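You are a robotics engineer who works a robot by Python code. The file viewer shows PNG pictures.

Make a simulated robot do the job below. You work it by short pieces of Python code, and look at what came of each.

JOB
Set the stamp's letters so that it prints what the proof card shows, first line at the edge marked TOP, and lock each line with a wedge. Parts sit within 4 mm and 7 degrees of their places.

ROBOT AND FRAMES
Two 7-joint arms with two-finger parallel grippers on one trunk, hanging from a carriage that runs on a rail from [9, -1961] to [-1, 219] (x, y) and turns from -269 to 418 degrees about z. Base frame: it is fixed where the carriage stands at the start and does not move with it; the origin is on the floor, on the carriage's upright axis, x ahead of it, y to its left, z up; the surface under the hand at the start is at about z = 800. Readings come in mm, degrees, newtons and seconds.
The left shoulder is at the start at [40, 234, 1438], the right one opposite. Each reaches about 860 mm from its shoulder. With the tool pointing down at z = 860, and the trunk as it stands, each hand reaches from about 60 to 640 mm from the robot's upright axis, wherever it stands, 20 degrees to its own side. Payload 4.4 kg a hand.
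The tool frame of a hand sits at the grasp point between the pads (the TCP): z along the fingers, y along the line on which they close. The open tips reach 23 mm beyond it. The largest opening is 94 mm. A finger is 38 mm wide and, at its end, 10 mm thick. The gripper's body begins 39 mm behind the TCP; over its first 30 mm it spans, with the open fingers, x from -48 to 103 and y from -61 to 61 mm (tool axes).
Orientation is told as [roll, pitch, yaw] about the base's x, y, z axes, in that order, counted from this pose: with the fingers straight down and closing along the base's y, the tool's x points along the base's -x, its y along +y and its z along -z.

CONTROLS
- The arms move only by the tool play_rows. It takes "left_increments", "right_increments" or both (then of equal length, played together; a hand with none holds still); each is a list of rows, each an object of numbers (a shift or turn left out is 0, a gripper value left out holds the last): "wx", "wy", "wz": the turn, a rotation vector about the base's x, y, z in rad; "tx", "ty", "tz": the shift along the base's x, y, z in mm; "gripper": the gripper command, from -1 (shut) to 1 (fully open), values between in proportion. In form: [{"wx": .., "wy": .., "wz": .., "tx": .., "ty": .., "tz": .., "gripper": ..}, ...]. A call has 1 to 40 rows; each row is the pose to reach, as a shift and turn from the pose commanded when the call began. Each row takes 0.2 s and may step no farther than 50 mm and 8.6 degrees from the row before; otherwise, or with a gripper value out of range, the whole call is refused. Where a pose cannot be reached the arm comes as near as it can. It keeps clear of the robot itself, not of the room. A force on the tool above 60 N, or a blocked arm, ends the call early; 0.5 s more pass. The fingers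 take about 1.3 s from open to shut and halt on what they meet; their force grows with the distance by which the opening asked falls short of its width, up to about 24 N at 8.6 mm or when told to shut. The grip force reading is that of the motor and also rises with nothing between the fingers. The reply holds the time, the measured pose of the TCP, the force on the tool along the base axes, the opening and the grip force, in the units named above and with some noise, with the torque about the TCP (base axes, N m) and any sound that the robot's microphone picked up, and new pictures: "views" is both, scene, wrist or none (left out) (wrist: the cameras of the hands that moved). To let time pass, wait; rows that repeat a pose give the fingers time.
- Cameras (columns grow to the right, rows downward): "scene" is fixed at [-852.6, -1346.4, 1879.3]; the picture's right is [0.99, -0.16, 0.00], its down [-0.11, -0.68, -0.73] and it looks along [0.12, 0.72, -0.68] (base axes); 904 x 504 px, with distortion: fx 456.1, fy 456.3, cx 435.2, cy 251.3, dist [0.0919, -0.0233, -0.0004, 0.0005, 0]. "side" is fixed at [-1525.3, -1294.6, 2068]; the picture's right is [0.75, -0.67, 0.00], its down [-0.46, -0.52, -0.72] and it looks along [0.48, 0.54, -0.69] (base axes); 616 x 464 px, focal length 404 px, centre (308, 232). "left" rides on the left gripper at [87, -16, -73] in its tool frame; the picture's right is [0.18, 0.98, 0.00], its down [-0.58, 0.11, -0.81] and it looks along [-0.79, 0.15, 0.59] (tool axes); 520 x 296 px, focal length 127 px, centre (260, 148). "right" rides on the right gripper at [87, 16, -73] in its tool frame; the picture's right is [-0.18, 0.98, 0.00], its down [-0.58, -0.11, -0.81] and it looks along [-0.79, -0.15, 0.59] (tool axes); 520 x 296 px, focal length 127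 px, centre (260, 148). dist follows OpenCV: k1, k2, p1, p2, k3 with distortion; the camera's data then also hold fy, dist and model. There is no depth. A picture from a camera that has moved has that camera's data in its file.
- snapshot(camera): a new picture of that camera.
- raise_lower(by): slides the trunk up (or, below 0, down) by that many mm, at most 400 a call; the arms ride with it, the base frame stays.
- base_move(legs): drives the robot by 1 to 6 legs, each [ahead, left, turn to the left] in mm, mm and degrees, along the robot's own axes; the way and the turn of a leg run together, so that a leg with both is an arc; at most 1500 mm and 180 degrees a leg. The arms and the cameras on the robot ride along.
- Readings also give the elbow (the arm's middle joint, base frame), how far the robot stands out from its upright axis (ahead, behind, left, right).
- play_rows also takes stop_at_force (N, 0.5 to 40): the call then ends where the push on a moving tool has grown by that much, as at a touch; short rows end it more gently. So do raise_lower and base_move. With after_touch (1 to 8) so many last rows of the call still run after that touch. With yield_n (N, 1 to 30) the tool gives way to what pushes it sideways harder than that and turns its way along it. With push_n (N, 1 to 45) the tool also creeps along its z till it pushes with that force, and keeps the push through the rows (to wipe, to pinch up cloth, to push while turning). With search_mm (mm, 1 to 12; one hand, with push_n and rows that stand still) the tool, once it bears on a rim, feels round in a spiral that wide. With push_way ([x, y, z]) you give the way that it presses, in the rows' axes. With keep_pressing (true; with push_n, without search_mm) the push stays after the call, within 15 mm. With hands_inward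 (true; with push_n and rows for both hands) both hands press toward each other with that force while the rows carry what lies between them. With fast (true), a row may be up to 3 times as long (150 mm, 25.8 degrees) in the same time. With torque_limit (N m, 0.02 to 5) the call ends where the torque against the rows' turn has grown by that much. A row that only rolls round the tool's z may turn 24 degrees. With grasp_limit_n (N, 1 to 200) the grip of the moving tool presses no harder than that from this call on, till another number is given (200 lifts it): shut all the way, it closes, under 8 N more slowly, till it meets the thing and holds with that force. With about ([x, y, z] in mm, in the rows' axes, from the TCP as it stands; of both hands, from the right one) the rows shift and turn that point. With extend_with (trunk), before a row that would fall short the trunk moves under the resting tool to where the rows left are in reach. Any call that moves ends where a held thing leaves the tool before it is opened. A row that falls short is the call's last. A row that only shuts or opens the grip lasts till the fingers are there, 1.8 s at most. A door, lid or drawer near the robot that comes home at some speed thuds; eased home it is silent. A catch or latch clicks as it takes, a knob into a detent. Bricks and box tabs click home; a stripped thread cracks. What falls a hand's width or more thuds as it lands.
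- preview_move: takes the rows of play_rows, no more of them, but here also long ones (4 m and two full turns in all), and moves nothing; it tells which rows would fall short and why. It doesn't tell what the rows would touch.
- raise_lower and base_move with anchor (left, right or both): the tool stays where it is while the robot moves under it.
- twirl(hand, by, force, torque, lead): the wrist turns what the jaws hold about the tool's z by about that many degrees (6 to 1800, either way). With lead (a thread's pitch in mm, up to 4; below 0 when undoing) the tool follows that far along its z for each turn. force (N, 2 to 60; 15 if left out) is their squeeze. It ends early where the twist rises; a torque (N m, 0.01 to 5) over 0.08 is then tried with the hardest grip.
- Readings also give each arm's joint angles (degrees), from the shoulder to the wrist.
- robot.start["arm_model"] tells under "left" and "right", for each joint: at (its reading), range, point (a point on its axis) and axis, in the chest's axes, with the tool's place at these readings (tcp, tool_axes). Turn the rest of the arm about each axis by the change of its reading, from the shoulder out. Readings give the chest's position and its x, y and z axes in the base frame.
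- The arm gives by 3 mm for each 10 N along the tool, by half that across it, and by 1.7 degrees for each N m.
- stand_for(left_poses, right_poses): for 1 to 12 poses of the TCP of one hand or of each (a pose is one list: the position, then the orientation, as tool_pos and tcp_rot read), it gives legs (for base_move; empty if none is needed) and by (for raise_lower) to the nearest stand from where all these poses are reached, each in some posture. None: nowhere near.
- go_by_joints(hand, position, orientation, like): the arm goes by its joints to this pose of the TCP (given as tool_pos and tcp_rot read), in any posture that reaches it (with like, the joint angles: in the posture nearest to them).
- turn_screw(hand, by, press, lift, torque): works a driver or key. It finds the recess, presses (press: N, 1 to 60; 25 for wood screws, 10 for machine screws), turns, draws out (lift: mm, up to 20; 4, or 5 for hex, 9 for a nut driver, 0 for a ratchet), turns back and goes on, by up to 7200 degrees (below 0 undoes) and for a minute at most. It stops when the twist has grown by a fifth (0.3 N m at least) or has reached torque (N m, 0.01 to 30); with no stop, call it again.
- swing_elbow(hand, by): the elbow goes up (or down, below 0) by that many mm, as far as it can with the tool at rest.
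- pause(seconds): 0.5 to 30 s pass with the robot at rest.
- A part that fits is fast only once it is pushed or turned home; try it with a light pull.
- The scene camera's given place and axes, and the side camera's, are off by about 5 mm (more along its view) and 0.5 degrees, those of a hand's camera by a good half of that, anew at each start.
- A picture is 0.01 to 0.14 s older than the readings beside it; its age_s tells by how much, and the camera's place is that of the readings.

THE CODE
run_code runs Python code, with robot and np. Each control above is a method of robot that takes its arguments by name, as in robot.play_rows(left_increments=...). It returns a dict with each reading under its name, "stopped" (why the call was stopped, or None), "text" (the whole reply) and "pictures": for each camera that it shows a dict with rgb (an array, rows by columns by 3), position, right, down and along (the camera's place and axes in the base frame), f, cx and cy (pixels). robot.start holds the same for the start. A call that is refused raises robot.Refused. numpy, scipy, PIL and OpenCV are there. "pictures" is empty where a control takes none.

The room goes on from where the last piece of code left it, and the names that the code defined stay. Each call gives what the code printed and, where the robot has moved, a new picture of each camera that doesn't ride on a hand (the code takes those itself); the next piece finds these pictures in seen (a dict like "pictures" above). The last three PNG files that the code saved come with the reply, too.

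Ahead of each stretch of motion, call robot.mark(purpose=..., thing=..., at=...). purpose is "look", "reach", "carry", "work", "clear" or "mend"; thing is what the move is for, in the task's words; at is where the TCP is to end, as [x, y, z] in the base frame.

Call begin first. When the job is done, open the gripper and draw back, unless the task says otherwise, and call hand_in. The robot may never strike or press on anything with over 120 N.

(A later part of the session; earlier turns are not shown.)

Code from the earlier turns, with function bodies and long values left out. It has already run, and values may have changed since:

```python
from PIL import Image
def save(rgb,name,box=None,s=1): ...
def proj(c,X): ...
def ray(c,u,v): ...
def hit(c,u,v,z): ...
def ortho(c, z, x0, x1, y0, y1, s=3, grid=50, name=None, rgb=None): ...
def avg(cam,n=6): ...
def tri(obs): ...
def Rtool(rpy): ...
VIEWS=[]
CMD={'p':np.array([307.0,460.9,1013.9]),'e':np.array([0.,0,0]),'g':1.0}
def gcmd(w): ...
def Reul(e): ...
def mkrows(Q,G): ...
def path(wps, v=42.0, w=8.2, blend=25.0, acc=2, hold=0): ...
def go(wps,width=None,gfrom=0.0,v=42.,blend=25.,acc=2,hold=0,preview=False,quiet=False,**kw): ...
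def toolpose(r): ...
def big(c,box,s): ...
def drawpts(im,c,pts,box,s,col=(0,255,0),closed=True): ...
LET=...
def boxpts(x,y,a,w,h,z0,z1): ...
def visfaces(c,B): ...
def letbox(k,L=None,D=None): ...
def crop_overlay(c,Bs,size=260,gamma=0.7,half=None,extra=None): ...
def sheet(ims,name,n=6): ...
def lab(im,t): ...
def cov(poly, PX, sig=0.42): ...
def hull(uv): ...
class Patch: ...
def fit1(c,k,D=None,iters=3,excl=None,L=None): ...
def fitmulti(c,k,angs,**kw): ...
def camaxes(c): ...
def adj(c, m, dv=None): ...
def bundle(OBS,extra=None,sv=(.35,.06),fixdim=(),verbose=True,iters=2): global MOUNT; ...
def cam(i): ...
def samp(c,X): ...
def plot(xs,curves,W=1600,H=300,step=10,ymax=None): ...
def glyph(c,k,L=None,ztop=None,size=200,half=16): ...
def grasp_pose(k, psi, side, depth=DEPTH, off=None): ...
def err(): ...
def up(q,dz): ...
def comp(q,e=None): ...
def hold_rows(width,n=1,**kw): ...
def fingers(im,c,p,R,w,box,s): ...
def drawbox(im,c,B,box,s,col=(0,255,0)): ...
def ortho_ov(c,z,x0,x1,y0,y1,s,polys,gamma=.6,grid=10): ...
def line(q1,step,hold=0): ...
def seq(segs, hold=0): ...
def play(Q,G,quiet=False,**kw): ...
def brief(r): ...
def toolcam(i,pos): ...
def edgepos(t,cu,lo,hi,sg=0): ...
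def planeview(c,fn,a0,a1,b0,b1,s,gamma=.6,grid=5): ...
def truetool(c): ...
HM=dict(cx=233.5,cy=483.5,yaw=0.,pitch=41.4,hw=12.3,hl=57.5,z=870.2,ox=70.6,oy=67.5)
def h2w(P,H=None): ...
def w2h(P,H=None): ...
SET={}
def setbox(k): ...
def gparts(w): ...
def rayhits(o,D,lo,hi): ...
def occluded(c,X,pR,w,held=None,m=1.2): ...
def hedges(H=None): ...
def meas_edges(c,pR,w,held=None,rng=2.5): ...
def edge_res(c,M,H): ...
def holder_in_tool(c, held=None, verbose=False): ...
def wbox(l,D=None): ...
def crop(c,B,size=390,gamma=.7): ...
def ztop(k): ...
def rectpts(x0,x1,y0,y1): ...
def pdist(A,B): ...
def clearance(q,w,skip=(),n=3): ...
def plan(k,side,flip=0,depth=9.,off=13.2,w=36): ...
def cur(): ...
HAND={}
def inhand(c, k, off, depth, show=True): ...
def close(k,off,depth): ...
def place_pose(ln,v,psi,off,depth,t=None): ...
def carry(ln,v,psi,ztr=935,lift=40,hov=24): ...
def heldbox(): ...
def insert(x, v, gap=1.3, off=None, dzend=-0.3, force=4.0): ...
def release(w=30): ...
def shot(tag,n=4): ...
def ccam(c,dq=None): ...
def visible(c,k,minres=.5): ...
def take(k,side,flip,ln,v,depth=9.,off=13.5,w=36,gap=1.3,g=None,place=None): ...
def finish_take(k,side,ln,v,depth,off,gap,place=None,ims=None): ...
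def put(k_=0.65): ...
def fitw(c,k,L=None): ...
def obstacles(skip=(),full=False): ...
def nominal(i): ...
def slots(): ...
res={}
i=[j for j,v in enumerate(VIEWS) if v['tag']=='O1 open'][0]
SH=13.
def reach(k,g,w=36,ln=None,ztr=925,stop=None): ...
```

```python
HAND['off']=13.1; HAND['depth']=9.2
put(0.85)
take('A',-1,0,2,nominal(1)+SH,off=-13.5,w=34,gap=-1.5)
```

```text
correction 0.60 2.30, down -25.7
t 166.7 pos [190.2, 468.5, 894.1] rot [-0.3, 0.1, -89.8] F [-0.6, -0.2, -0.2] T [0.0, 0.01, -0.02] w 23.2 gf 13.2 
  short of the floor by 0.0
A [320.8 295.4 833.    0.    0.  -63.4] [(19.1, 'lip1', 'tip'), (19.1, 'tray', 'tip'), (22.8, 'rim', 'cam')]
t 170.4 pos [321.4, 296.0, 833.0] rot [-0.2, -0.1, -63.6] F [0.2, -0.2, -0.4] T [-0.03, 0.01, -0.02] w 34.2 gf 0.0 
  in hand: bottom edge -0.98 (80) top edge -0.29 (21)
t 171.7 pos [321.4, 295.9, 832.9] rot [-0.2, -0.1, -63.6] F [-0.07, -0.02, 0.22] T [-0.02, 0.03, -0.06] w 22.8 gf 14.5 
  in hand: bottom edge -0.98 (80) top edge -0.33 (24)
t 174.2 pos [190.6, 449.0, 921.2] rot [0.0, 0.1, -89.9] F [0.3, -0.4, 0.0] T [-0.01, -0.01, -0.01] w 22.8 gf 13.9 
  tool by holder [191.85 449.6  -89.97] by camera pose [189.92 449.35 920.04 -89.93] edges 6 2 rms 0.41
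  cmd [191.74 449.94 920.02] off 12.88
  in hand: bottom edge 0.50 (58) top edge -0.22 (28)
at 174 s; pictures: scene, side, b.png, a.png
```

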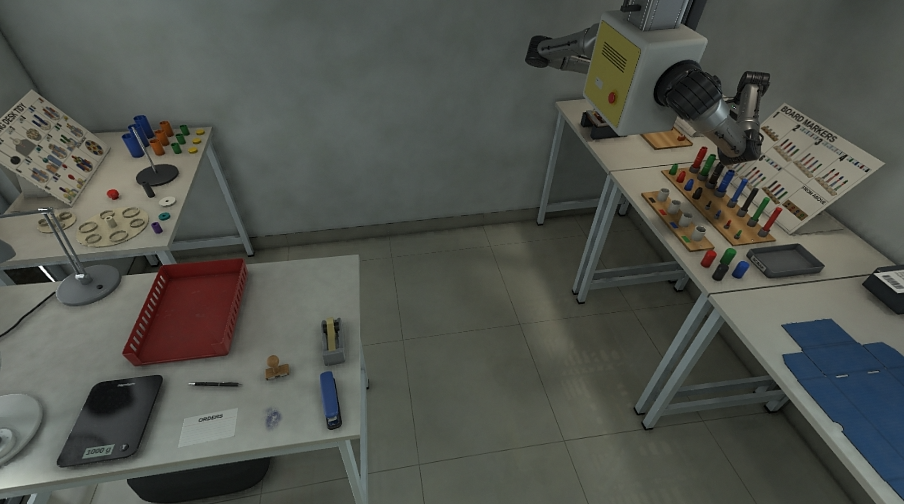

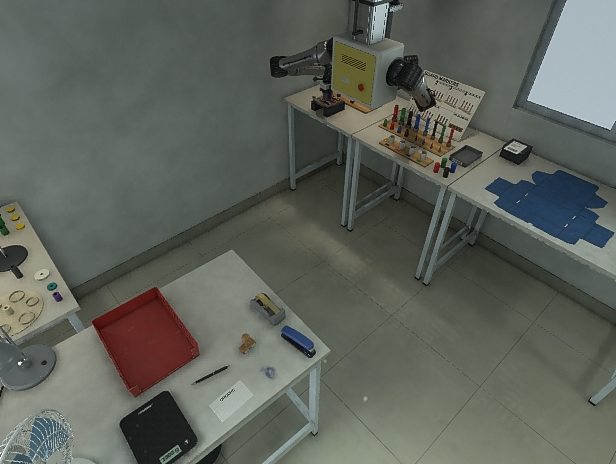

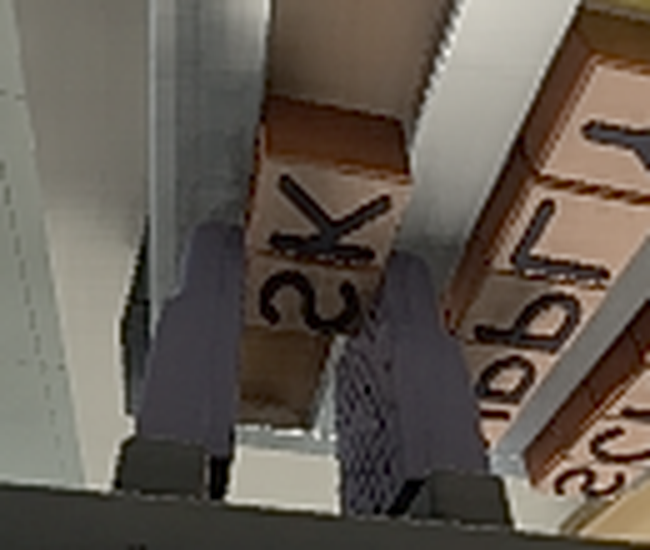

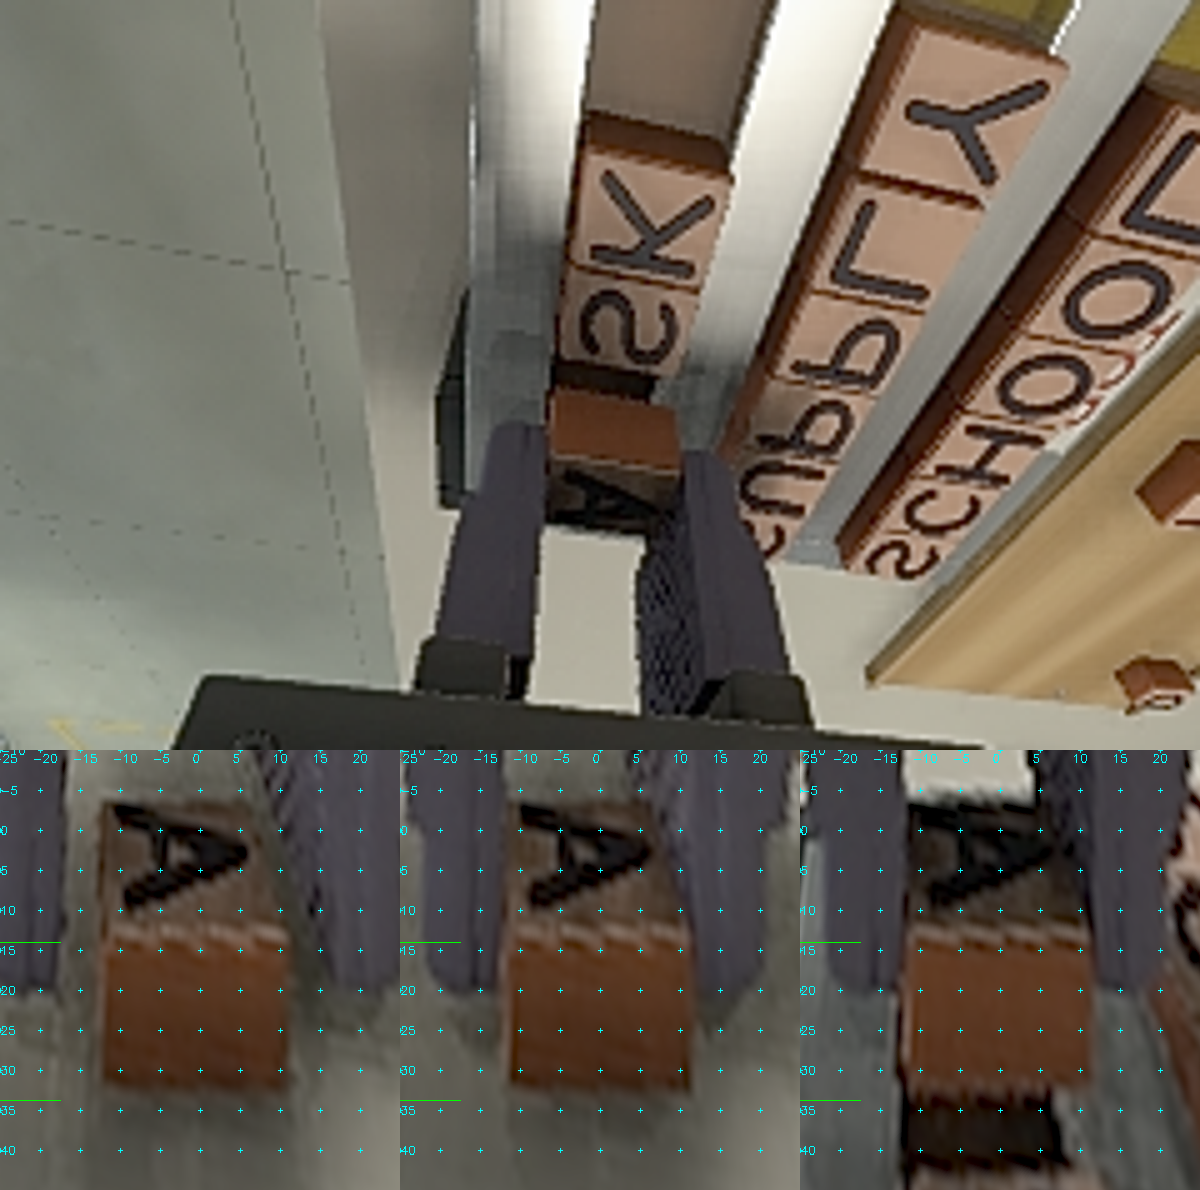

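```python
ZT=881.3
def rowedges(d,ln,v0,v1,z=ZT):
    t=np.arange(-17,17.01,.05); vs=np.arange(v0,v1,.25); T,V=np.meshgrid(t,vs)
    I=samp(d,h2w(np.stack([T+(1-ln)*HM['pitch'],V,T*0+z-HM['z']],-1))); I=np.nanmedian(I,0)
    red=(I[:,0]-I[:,2])/(I.sum(1)+10)*300; out=[]
    cu=w2h(d['position'])[0]-(1-ln)*HM['pitch']
    for s in (-1,1):
        if cu*s>11: out.append(edgepos(t,I[:,1],s*11.5-1.8,s*11.5+1.8,-s)[0])
        else: out.append(edgepos(t,red,s*11.5-1.8,s*11.5+1.8,-s)[0])
    return np.round(out,2),round(float(np.mean(out)),2)
def vi(tag): return [j for j,v in enumerate(VIEWS) if v['tag']==tag][-1]
SETb=dict(SET)
for tag,rows,drop in (('S3 hover',[(2,7,19),(1,12,40),(0,12,40)],['S3']),('A hover',[(2,-9,19),(1,-5,40),(0,-5,40)],[])):
    for k in drop: SET.pop(k)
    x,d=holder_in_tool(VIEWS[vi(tag)],heldbox(),True); SET.update(SETb)
    for ln,a,b in rows: print('   line',ln+1,rowedges(d,ln,a,b))
Image.fromarray(np.hstack([ortho_ov(d,HM['z'],155,260,440,540,8,slots()),ortho_ov(d,ZT,155,260,440,540,8,[[(xx+a*11.8,y) for a,y in ((1,430),(-1,430),(-1,527),(1,527))] for xx in (191.7,233.35)])])).save('c.png')
```

```text
tool by holder [191.02 465.64 -89.8 ] by camera pose [189.14 466.03 922.21 -89.95] edges 7 6 rms 0.36
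   line 3 (array([-12.6 ,  11.22]), -0.69)
   line 2 (array([-12.21,  10.9 ]), -0.66)
   line 1 (array([-11.28,  11.62]), 0.17)
  tool by holder [191.85 449.6  -89.97] by camera pose [189.92 449.35 920.04 -89.93] edges 6 2 rms 0.41
   line 3 (array([-11.63,  11.72]), 0.04)
   line 2 (array([-11.93,  10.47]), -0.73)
   line 1 (array([-11.86,  12.  ]), 0.07)
at 174 s; pictures: c.png
```

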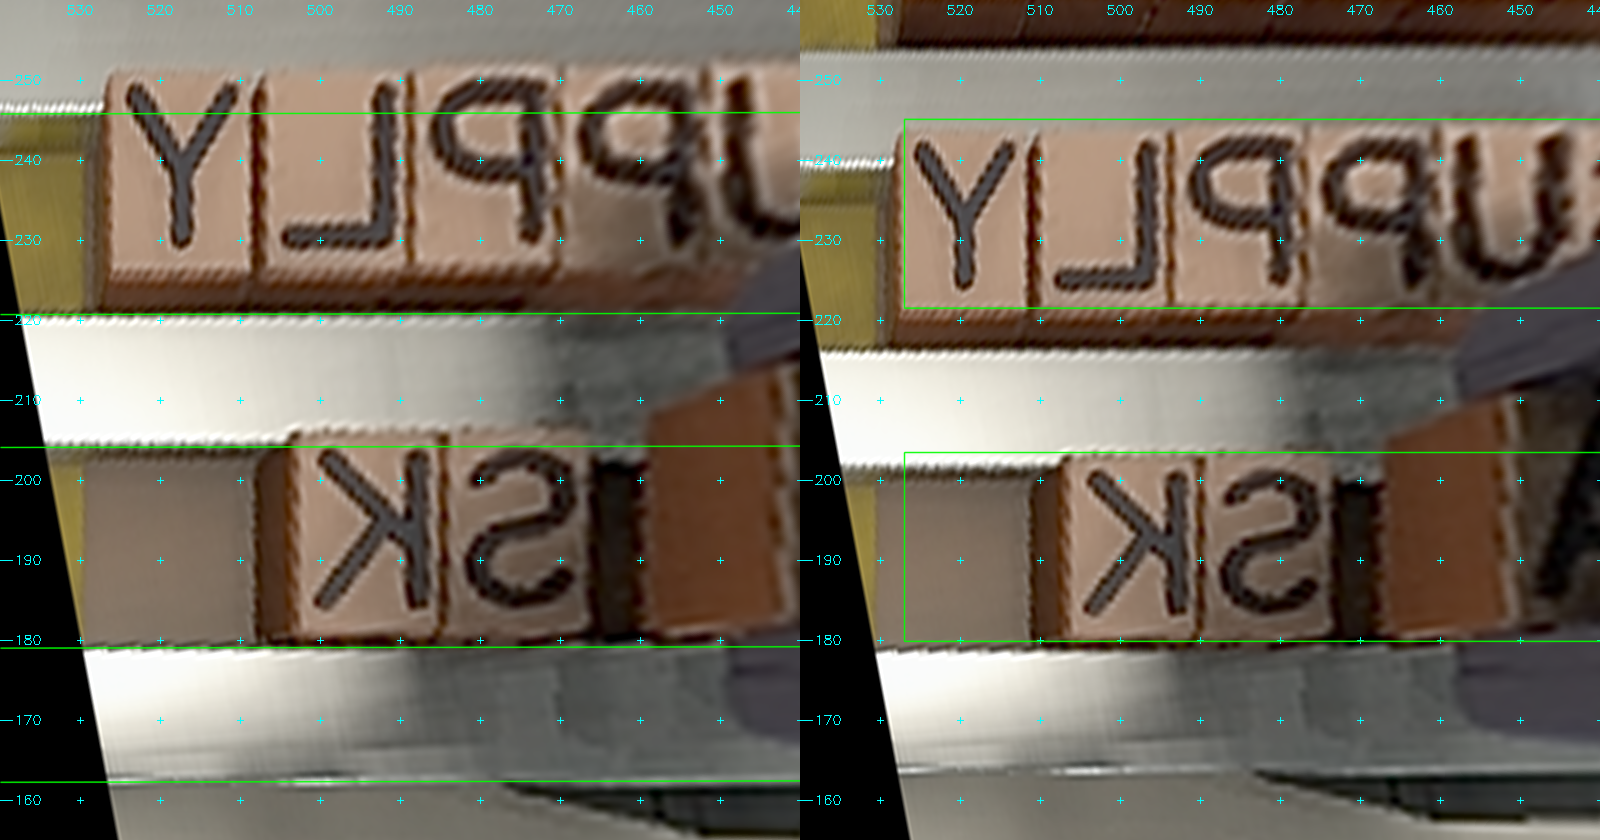

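```python
put(0.8)
take('B',-1,0,2,nominal(0)+0.3,off=-2.5,w=33,gap=1.3)
x,d=holder_in_tool(VIEWS[-1],heldbox()); print(rowedges(d,2,-26,19))
Image.fromarray(np.hstack([ortho_ov(d,HM['z'],155,260,415,515,8,slots()),ortho_ov(d,ZT,155,260,415,515,8,[[(xx+a*11.8,y) for a,y in ((1,430),(-1,430),(-1,527),(1,527))] for xx in (191.7,233.35)])])).save('c.png')
```

```text
correction -0.09 1.77, down -25.3
t 176.5 pos [191.7, 451.7, 895.3] rot [0.0, 0.1, -89.7] F [-0.7, -0.3, -0.2] T [0.01, 0.01, -0.02] w 22.8 gf 13.9 
  short of the floor by 0.0
B [458.8 447.9 842.8   0.    0.   63.8] [(6.0, 'F', 'tip'), (9.8, 'E', 'tip'), (10.8, 'tray', 'tip')]
t 182.7 pos [458.2, 446.5, 842.4] rot [0.1, -0.1, 63.7] F [0.1, -0.2, -0.1] T [0.05, -0.01, 0.0] w 33.4 gf 0.2 
  in hand: bottom edge -0.23 (39) top edge 0.29 (18)
t 183.8 pos [457.9, 448.1, 844.4] rot [0.1, -0.1, 63.7] F [-0.01, -0.14, 0.19] T [0.0, -0.05, -0.03] w 23.3 gf 13.5 
  in hand: bottom edge -0.06 (49) top edge 0.58 (17)
t 188.7 pos [191.2, 433.1, 919.4] rot [0.0, 0.0, -90.2] F [0.2, 0.4, -0.8] T [-0.02, -0.03, -0.01] w 23.4 gf 14.2 
  tool by holder [190.76 433.21 -90.25] by camera pose [190.76 433.21 919.73 -90.25] edges 0 0 rms 0.0
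  cmd [191.77 433.6  920.3 ] off 2.57
  in hand: bottom edge -1.35 (39) top edge 0.60 (16)
(array([-11.76,  10.76]), -0.5)
at 189 s; pictures: scene, side, b.png, a.png, c.png
```

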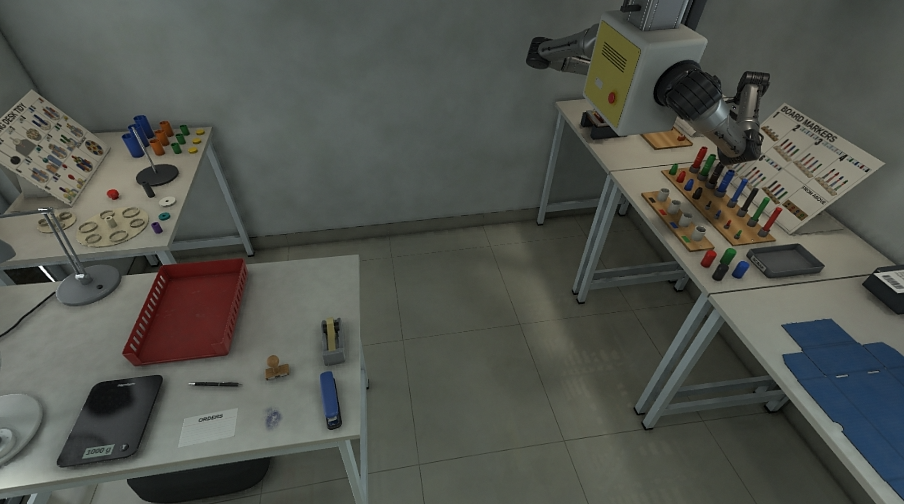

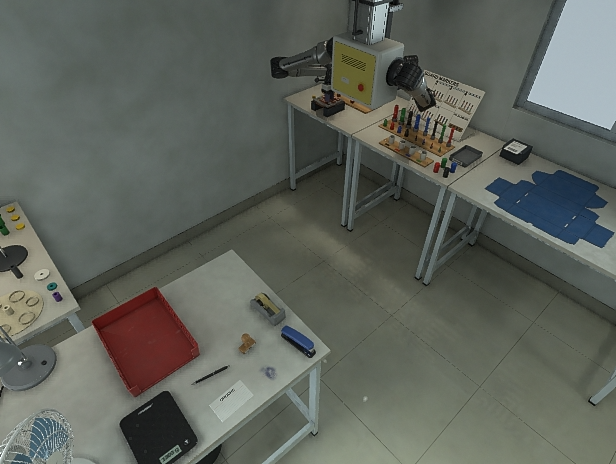

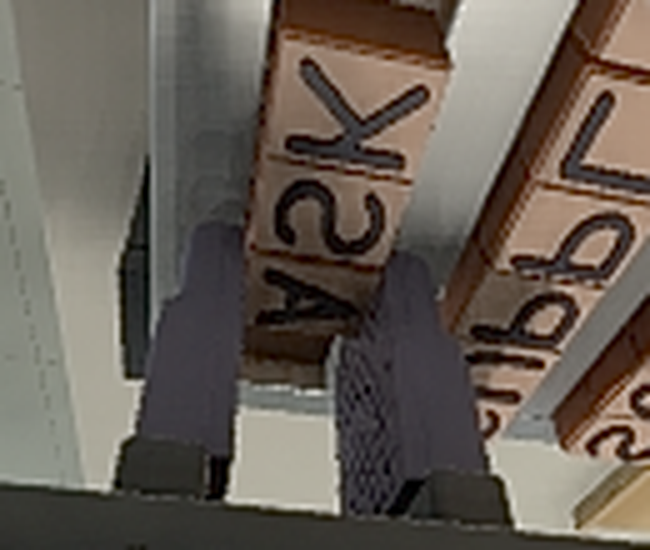

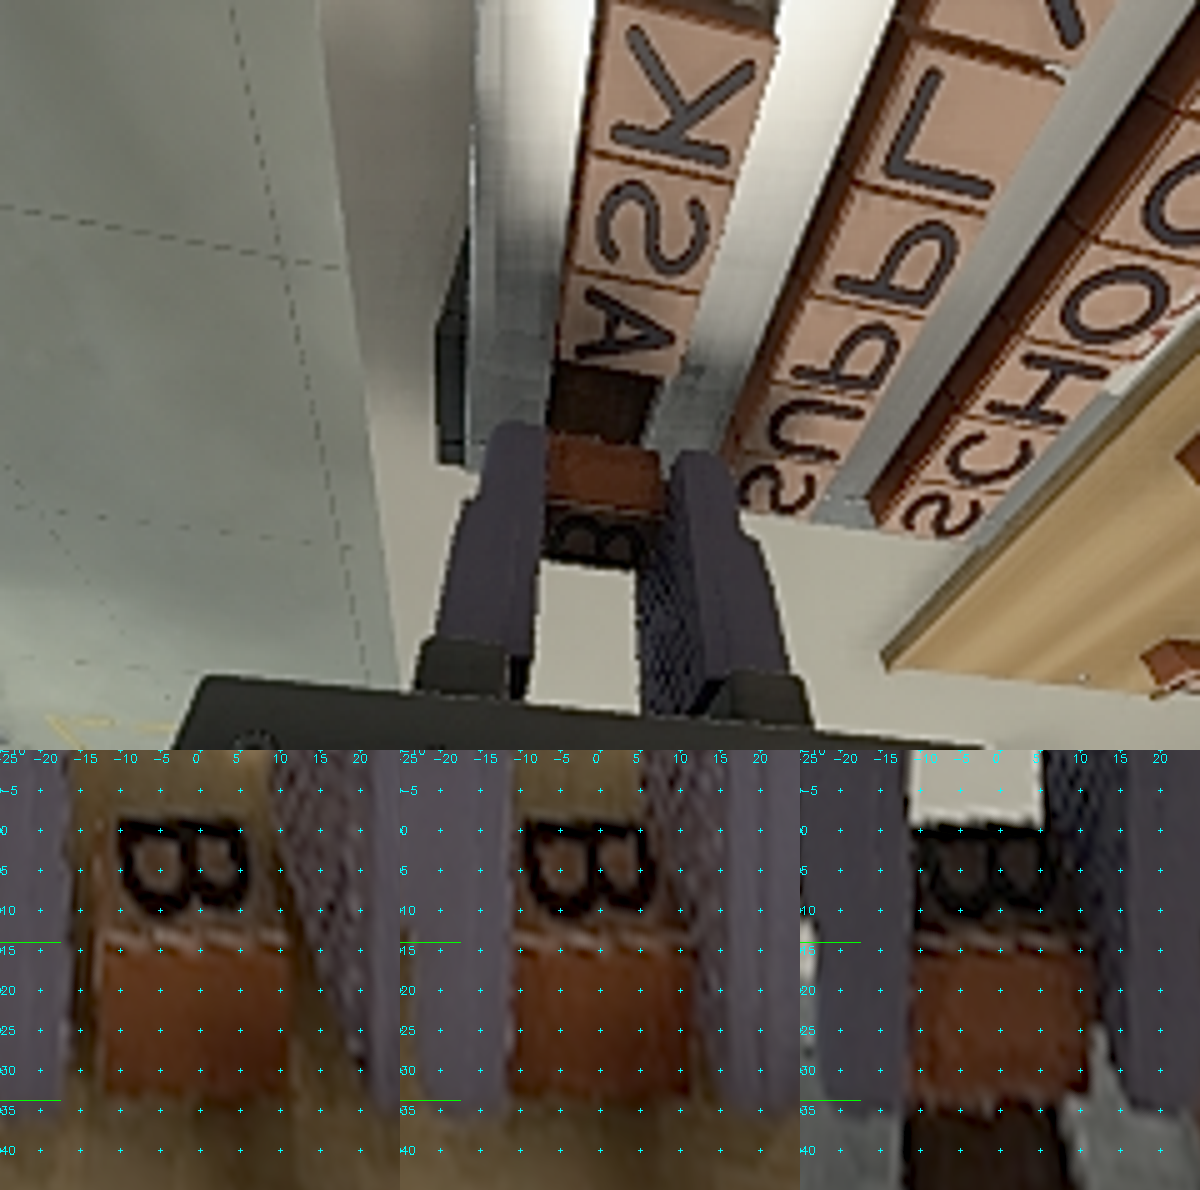

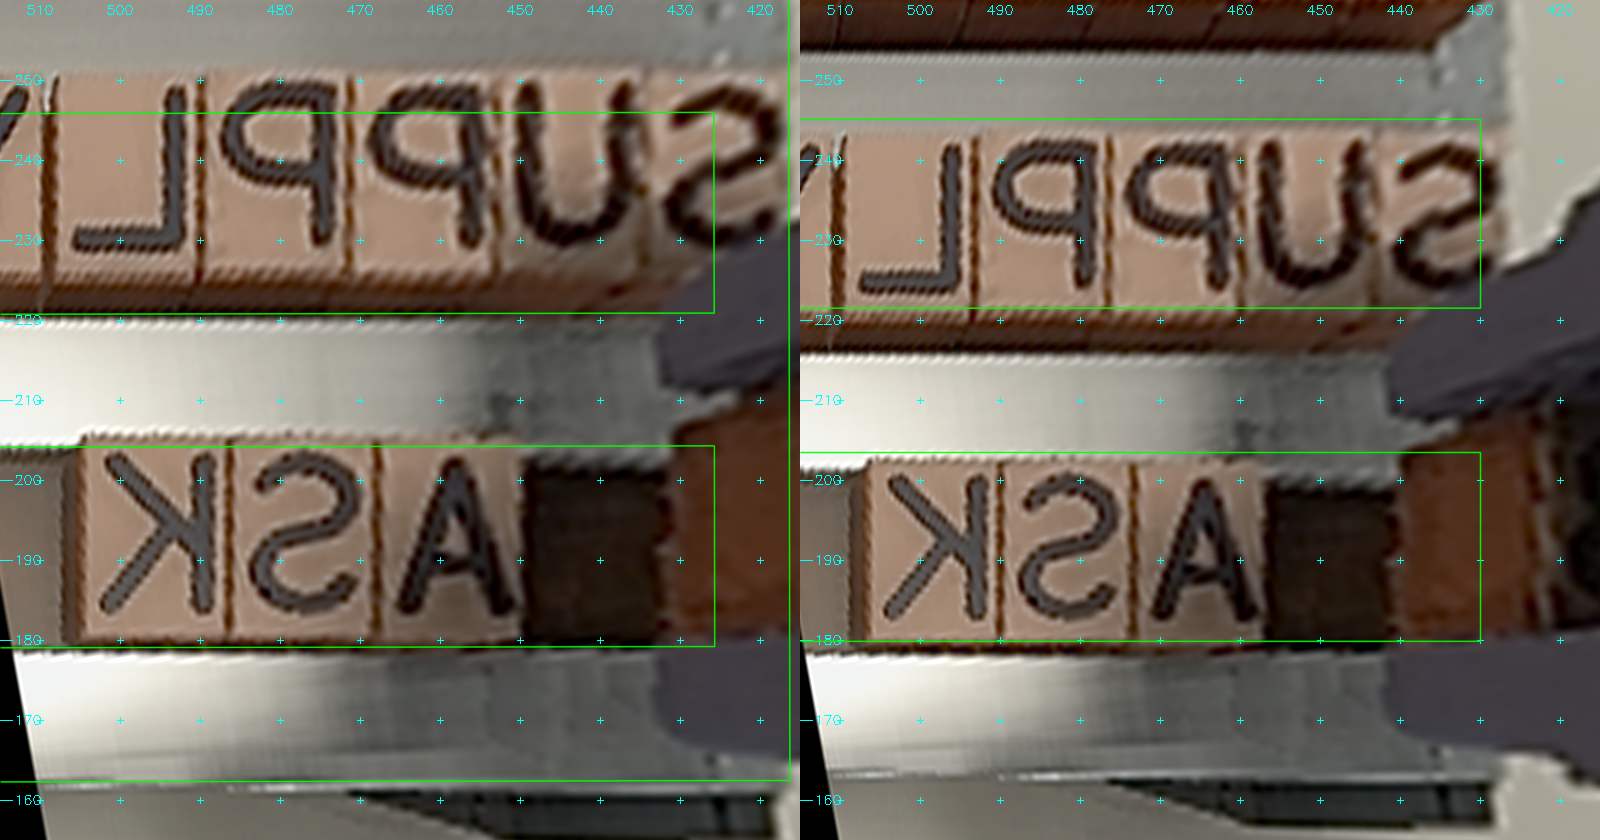

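```python
HAND['x'][:2]=[191.45,433.7]
put(1.0)
take('E',-1,0,2,nominal(4),off=13.5,w=36,gap=SH+2.2)
x,d=holder_in_tool(VIEWS[-1],heldbox())
Image.fromarray(np.hstack([ortho_ov(d,HM['z'],155,310,470,570,8,slots())])).save('c.png')
```

```text
correction 0.32 -1.40, down -25.3
t 191.0 pos [190.4, 433.3, 895.3] rot [0.0, -0.1, -90.1] F [-0.4, -0.2, 0.4] T [-0.03, -0.02, -0.02] w 23.4 gf 14.0 
  short of the floor by 0.0
E [396.  430.5 842.8   0.    0.    6.6] [(8.1, 'lip1', 'tip'), (10.8, 'set', 'cam'), (10.8, 'tray', 'tip')]
t 195.8 pos [395.2, 430.9, 842.7] rot [-0.3, 0.0, 6.3] F [-0.2, 0.6, -0.7] T [0.01, 0.0, 0.02] w 36.0 gf 0.0 
  in hand: bottom edge 2.08 (36) top edge 0.81 (9)
t 197.0 pos [395.2, 430.9, 842.8] rot [-0.3, 0.0, 6.3] F [-0.14, 0.17, 0.2] T [-0.05, -0.05, -0.02] w 23.2 gf 13.6 
  in hand: bottom edge 1.69 (32) top edge 0.79 (8)
t 200.7 pos [189.8, 529.2, 920.4] rot [-0.2, 0.0, -89.9] F [1.4, -0.1, -0.4] T [-0.03, 0.0, 0.0] w 23.4 gf 13.1 
  tool by holder [190.22 529.41 -89.88] by camera pose [189.61 529.25 921.32 -89.92] edges 7 6 rms 0.33
  cmd [191.61 528.89 920.82] off -12.12
  in hand: bottom edge 2.56 (39) top edge 0.81 (5)
at 201 s; pictures: scene, side, b.png, a.png, c.png
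```

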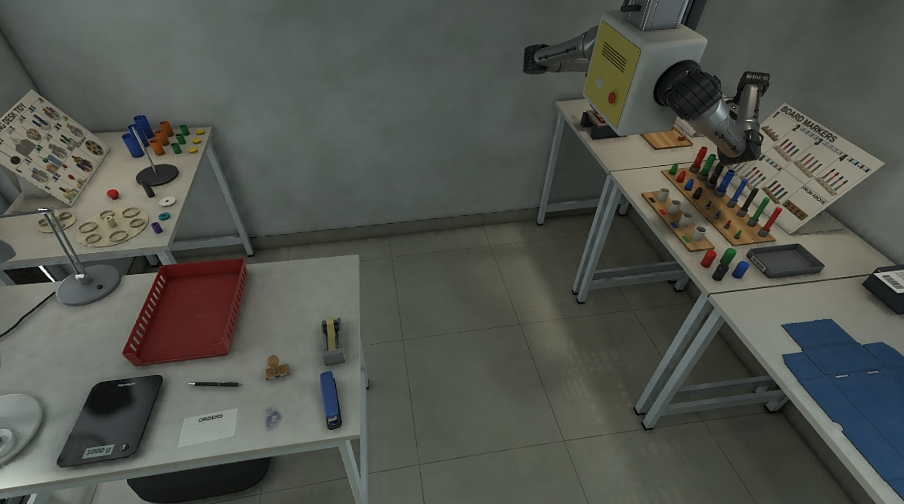

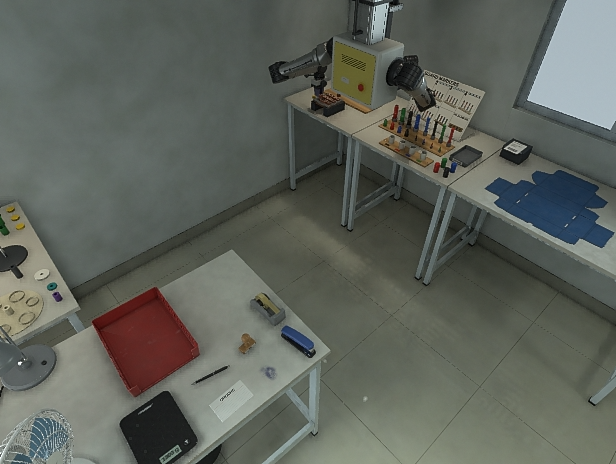

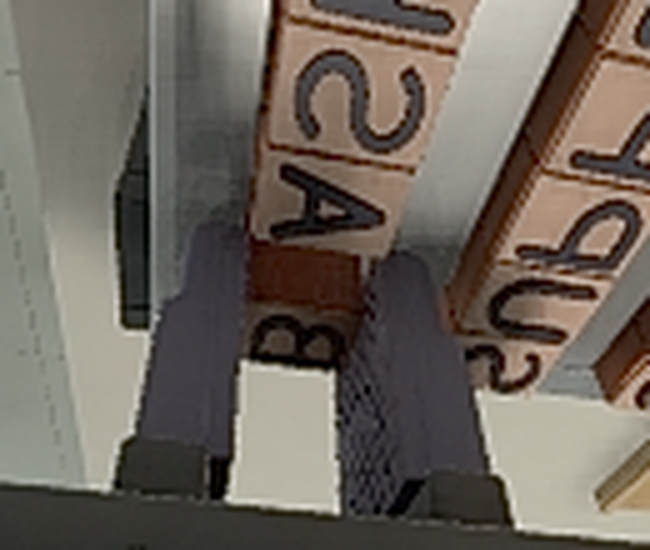

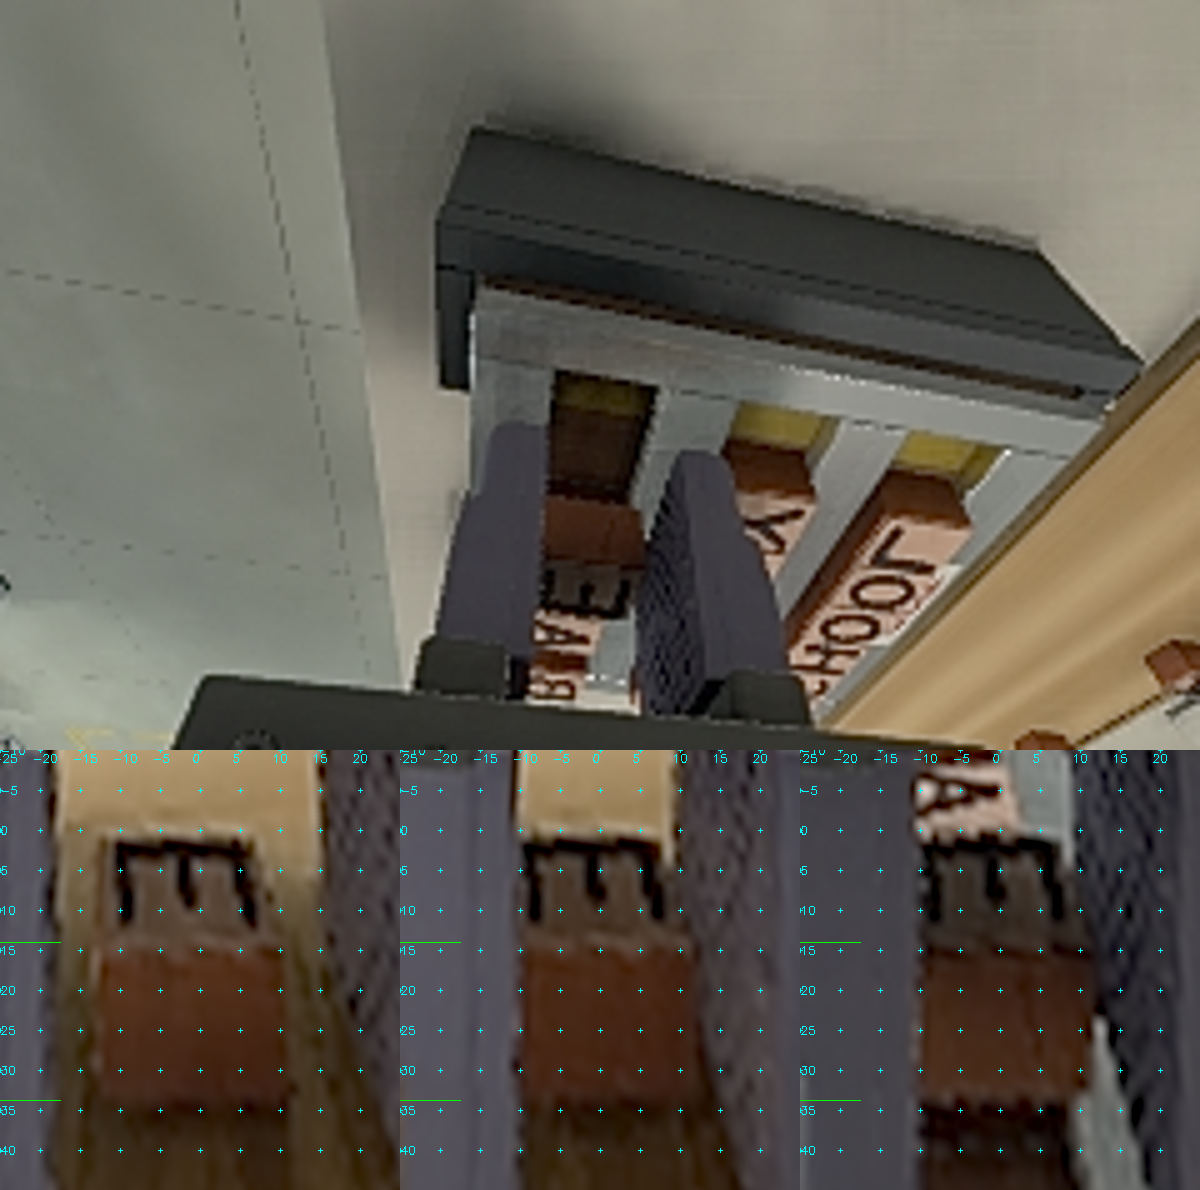

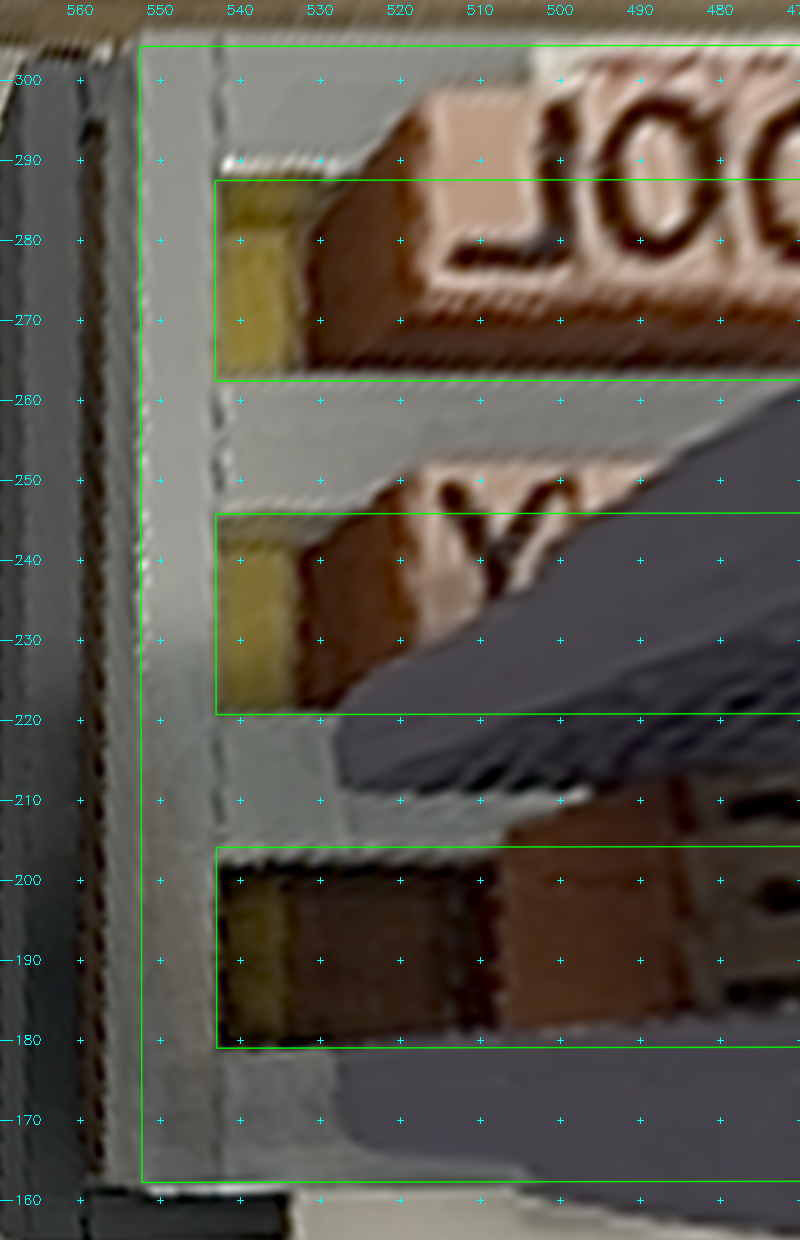

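```python
HAND['off']=-13.4; HAND['depth']=9.0; x=np.array([190.7,529.4]); gap=SH+2.8
tgt=place_pose(2,nominal(4),-90,HAND['off'],HAND['depth']); dx,dy=tgt[0]-x[0],tgt[1]-x[1]; dz=tgt[2]-CMD['p'][2]-.3
print(dx,dy,dz)
Q=seq([([dx,dy+gap,-1.5],4),([dx,dy+gap,dz+9],4.5),([dx,dy+gap,dz+3],2.3),([dx,dy+gap-3,dz+1.3],2),([dx,dy+2.5,dz+1.3],3),([dx,dy,dz+1.0],1.2),([dx,dy,dz],1.1)],hold=1)
r=play(Q,np.full(len(Q),CMD['g']),stop_at_force=4.); print(CMD['p']-Q[-1,:3])
c=shot('E seated'); save(255*(np.clip(c['rgb'],0,255)/255)**.6,'b.png',(200,60,340,170),8)
```

```text
0.9301987619047623 -14.431286516668706 -25.851861152489665
t 204.6 pos [193.3, 515.2, 896.7] rot [-0.2, 0.0, -89.9] F [-0.8, 2.1, -0.2] T [-0.01, 0.0, -0.01] w 23.4 gf 13.0 
[0. 0. 0.]
at 205 s; pictures: scene, side, b.png
```

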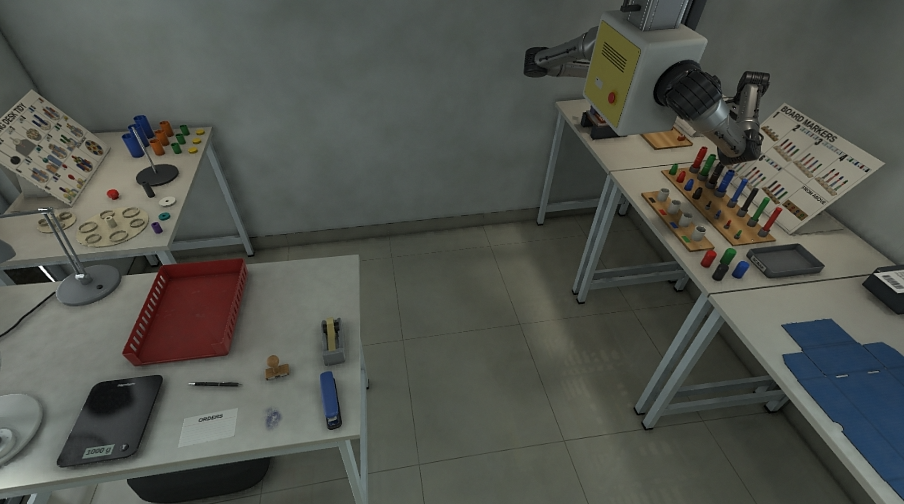

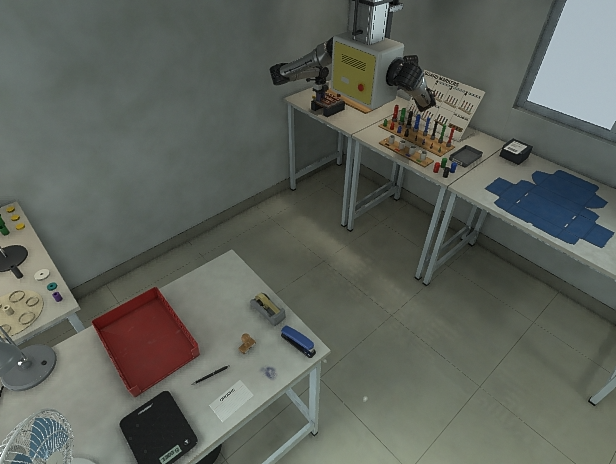

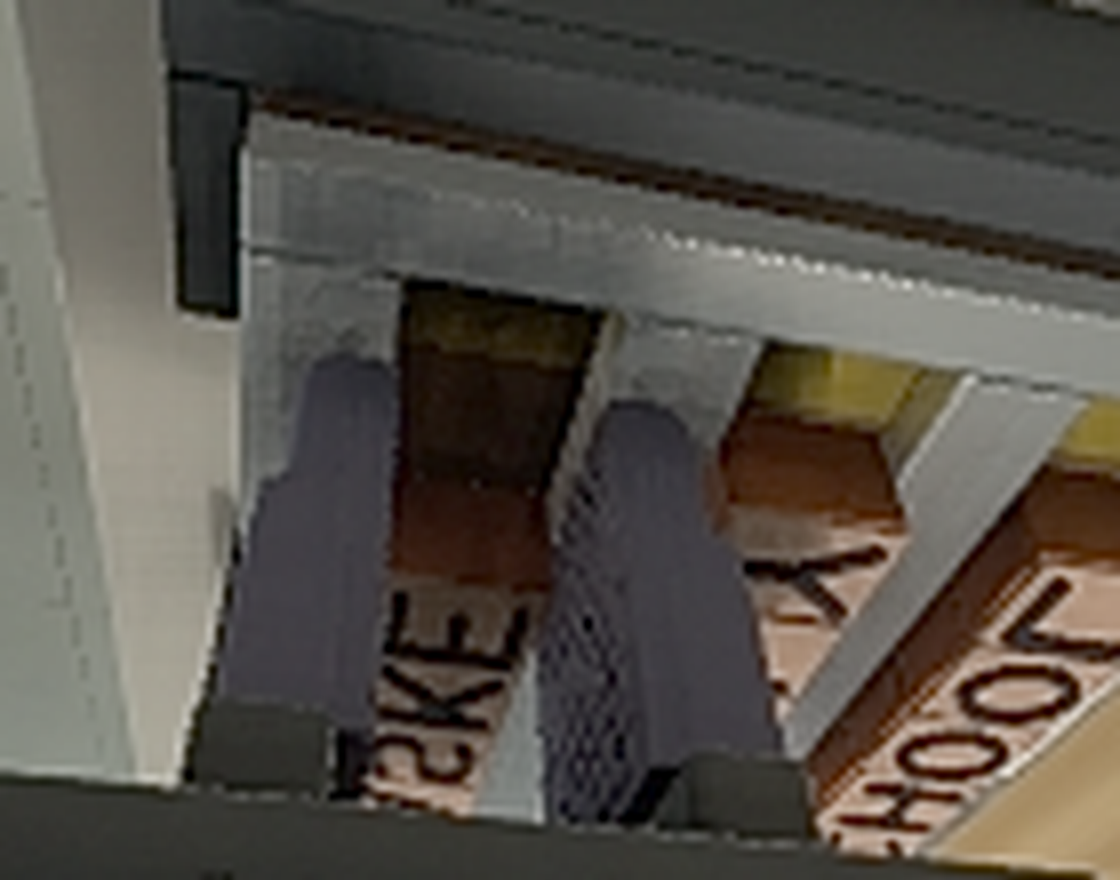

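```python
for k,i in (('B',0),('A',1),('S3',2),('K',3)): SET[k]=(2,nominal(i))
HAND['v']=nominal(4); release()
take('T',1,0,2,nominal(5),gap=1.5)
x,d=holder_in_tool(VIEWS[-1],heldbox()); print(rowedges(d,2,-20,24),rowedges(d,1,-20,24))
Image.fromarray(np.hstack([ortho_ov(d,HM['z'],155,310,455,555,8,slots()),ortho_ov(d,ZT,155,310,455,555,8,[[(xx+a*11.8,y) for a,y in ((1,430),(-1,430),(-1,527),(1,527))] for xx in (191.7,233.35,275.05)])])).save('c.png')
```

```text
T [473.1 505.8 842.8   0.    0.  -72.7] [(10.8, 'tray', 'tip'), (21.4, 'lip2', 'tip'), (23.2, 'F', 'tip')]
t 208.6 pos [473.9, 506.0, 842.6] rot [0.0, -0.4, -72.8] F [-0.3, -0.9, 0.3] T [-0.02, -0.01, -0.02] w 36.3 gf 0.1 
  in hand: bottom edge 0.69 (60) top edge 0.95 (17)
t 209.8 pos [473.8, 506.1, 842.5] rot [0.0, -0.4, -72.8] F [0.21, 0.0, -0.04] T [0.0, -0.03, -0.02] w 23.1 gf 14.4 
  in hand: bottom edge 0.92 (60) top edge 1.11 (16)
t 214.8 pos [191.0, 534.1, 921.3] rot [-0.1, -0.1, 90.0] F [0.0, 0.0, -1.1] T [-0.02, 0.03, 0.01] w 23.1 gf 14.2 
  tool by holder [191.99 535.24  90.03] by camera pose [190.99 533.97 919.05  90.  ] edges 1 4 rms 0.15
  cmd [191.6  534.12 920.59] off 14.3
  in hand: bottom edge 1.99 (77) top edge 1.11 (33)
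(array([-10.18,  12.04]), 0.93) (array([-11.15,  11.19]), 0.02)
at 215 s; pictures: scene, side, a.png, c.png
```

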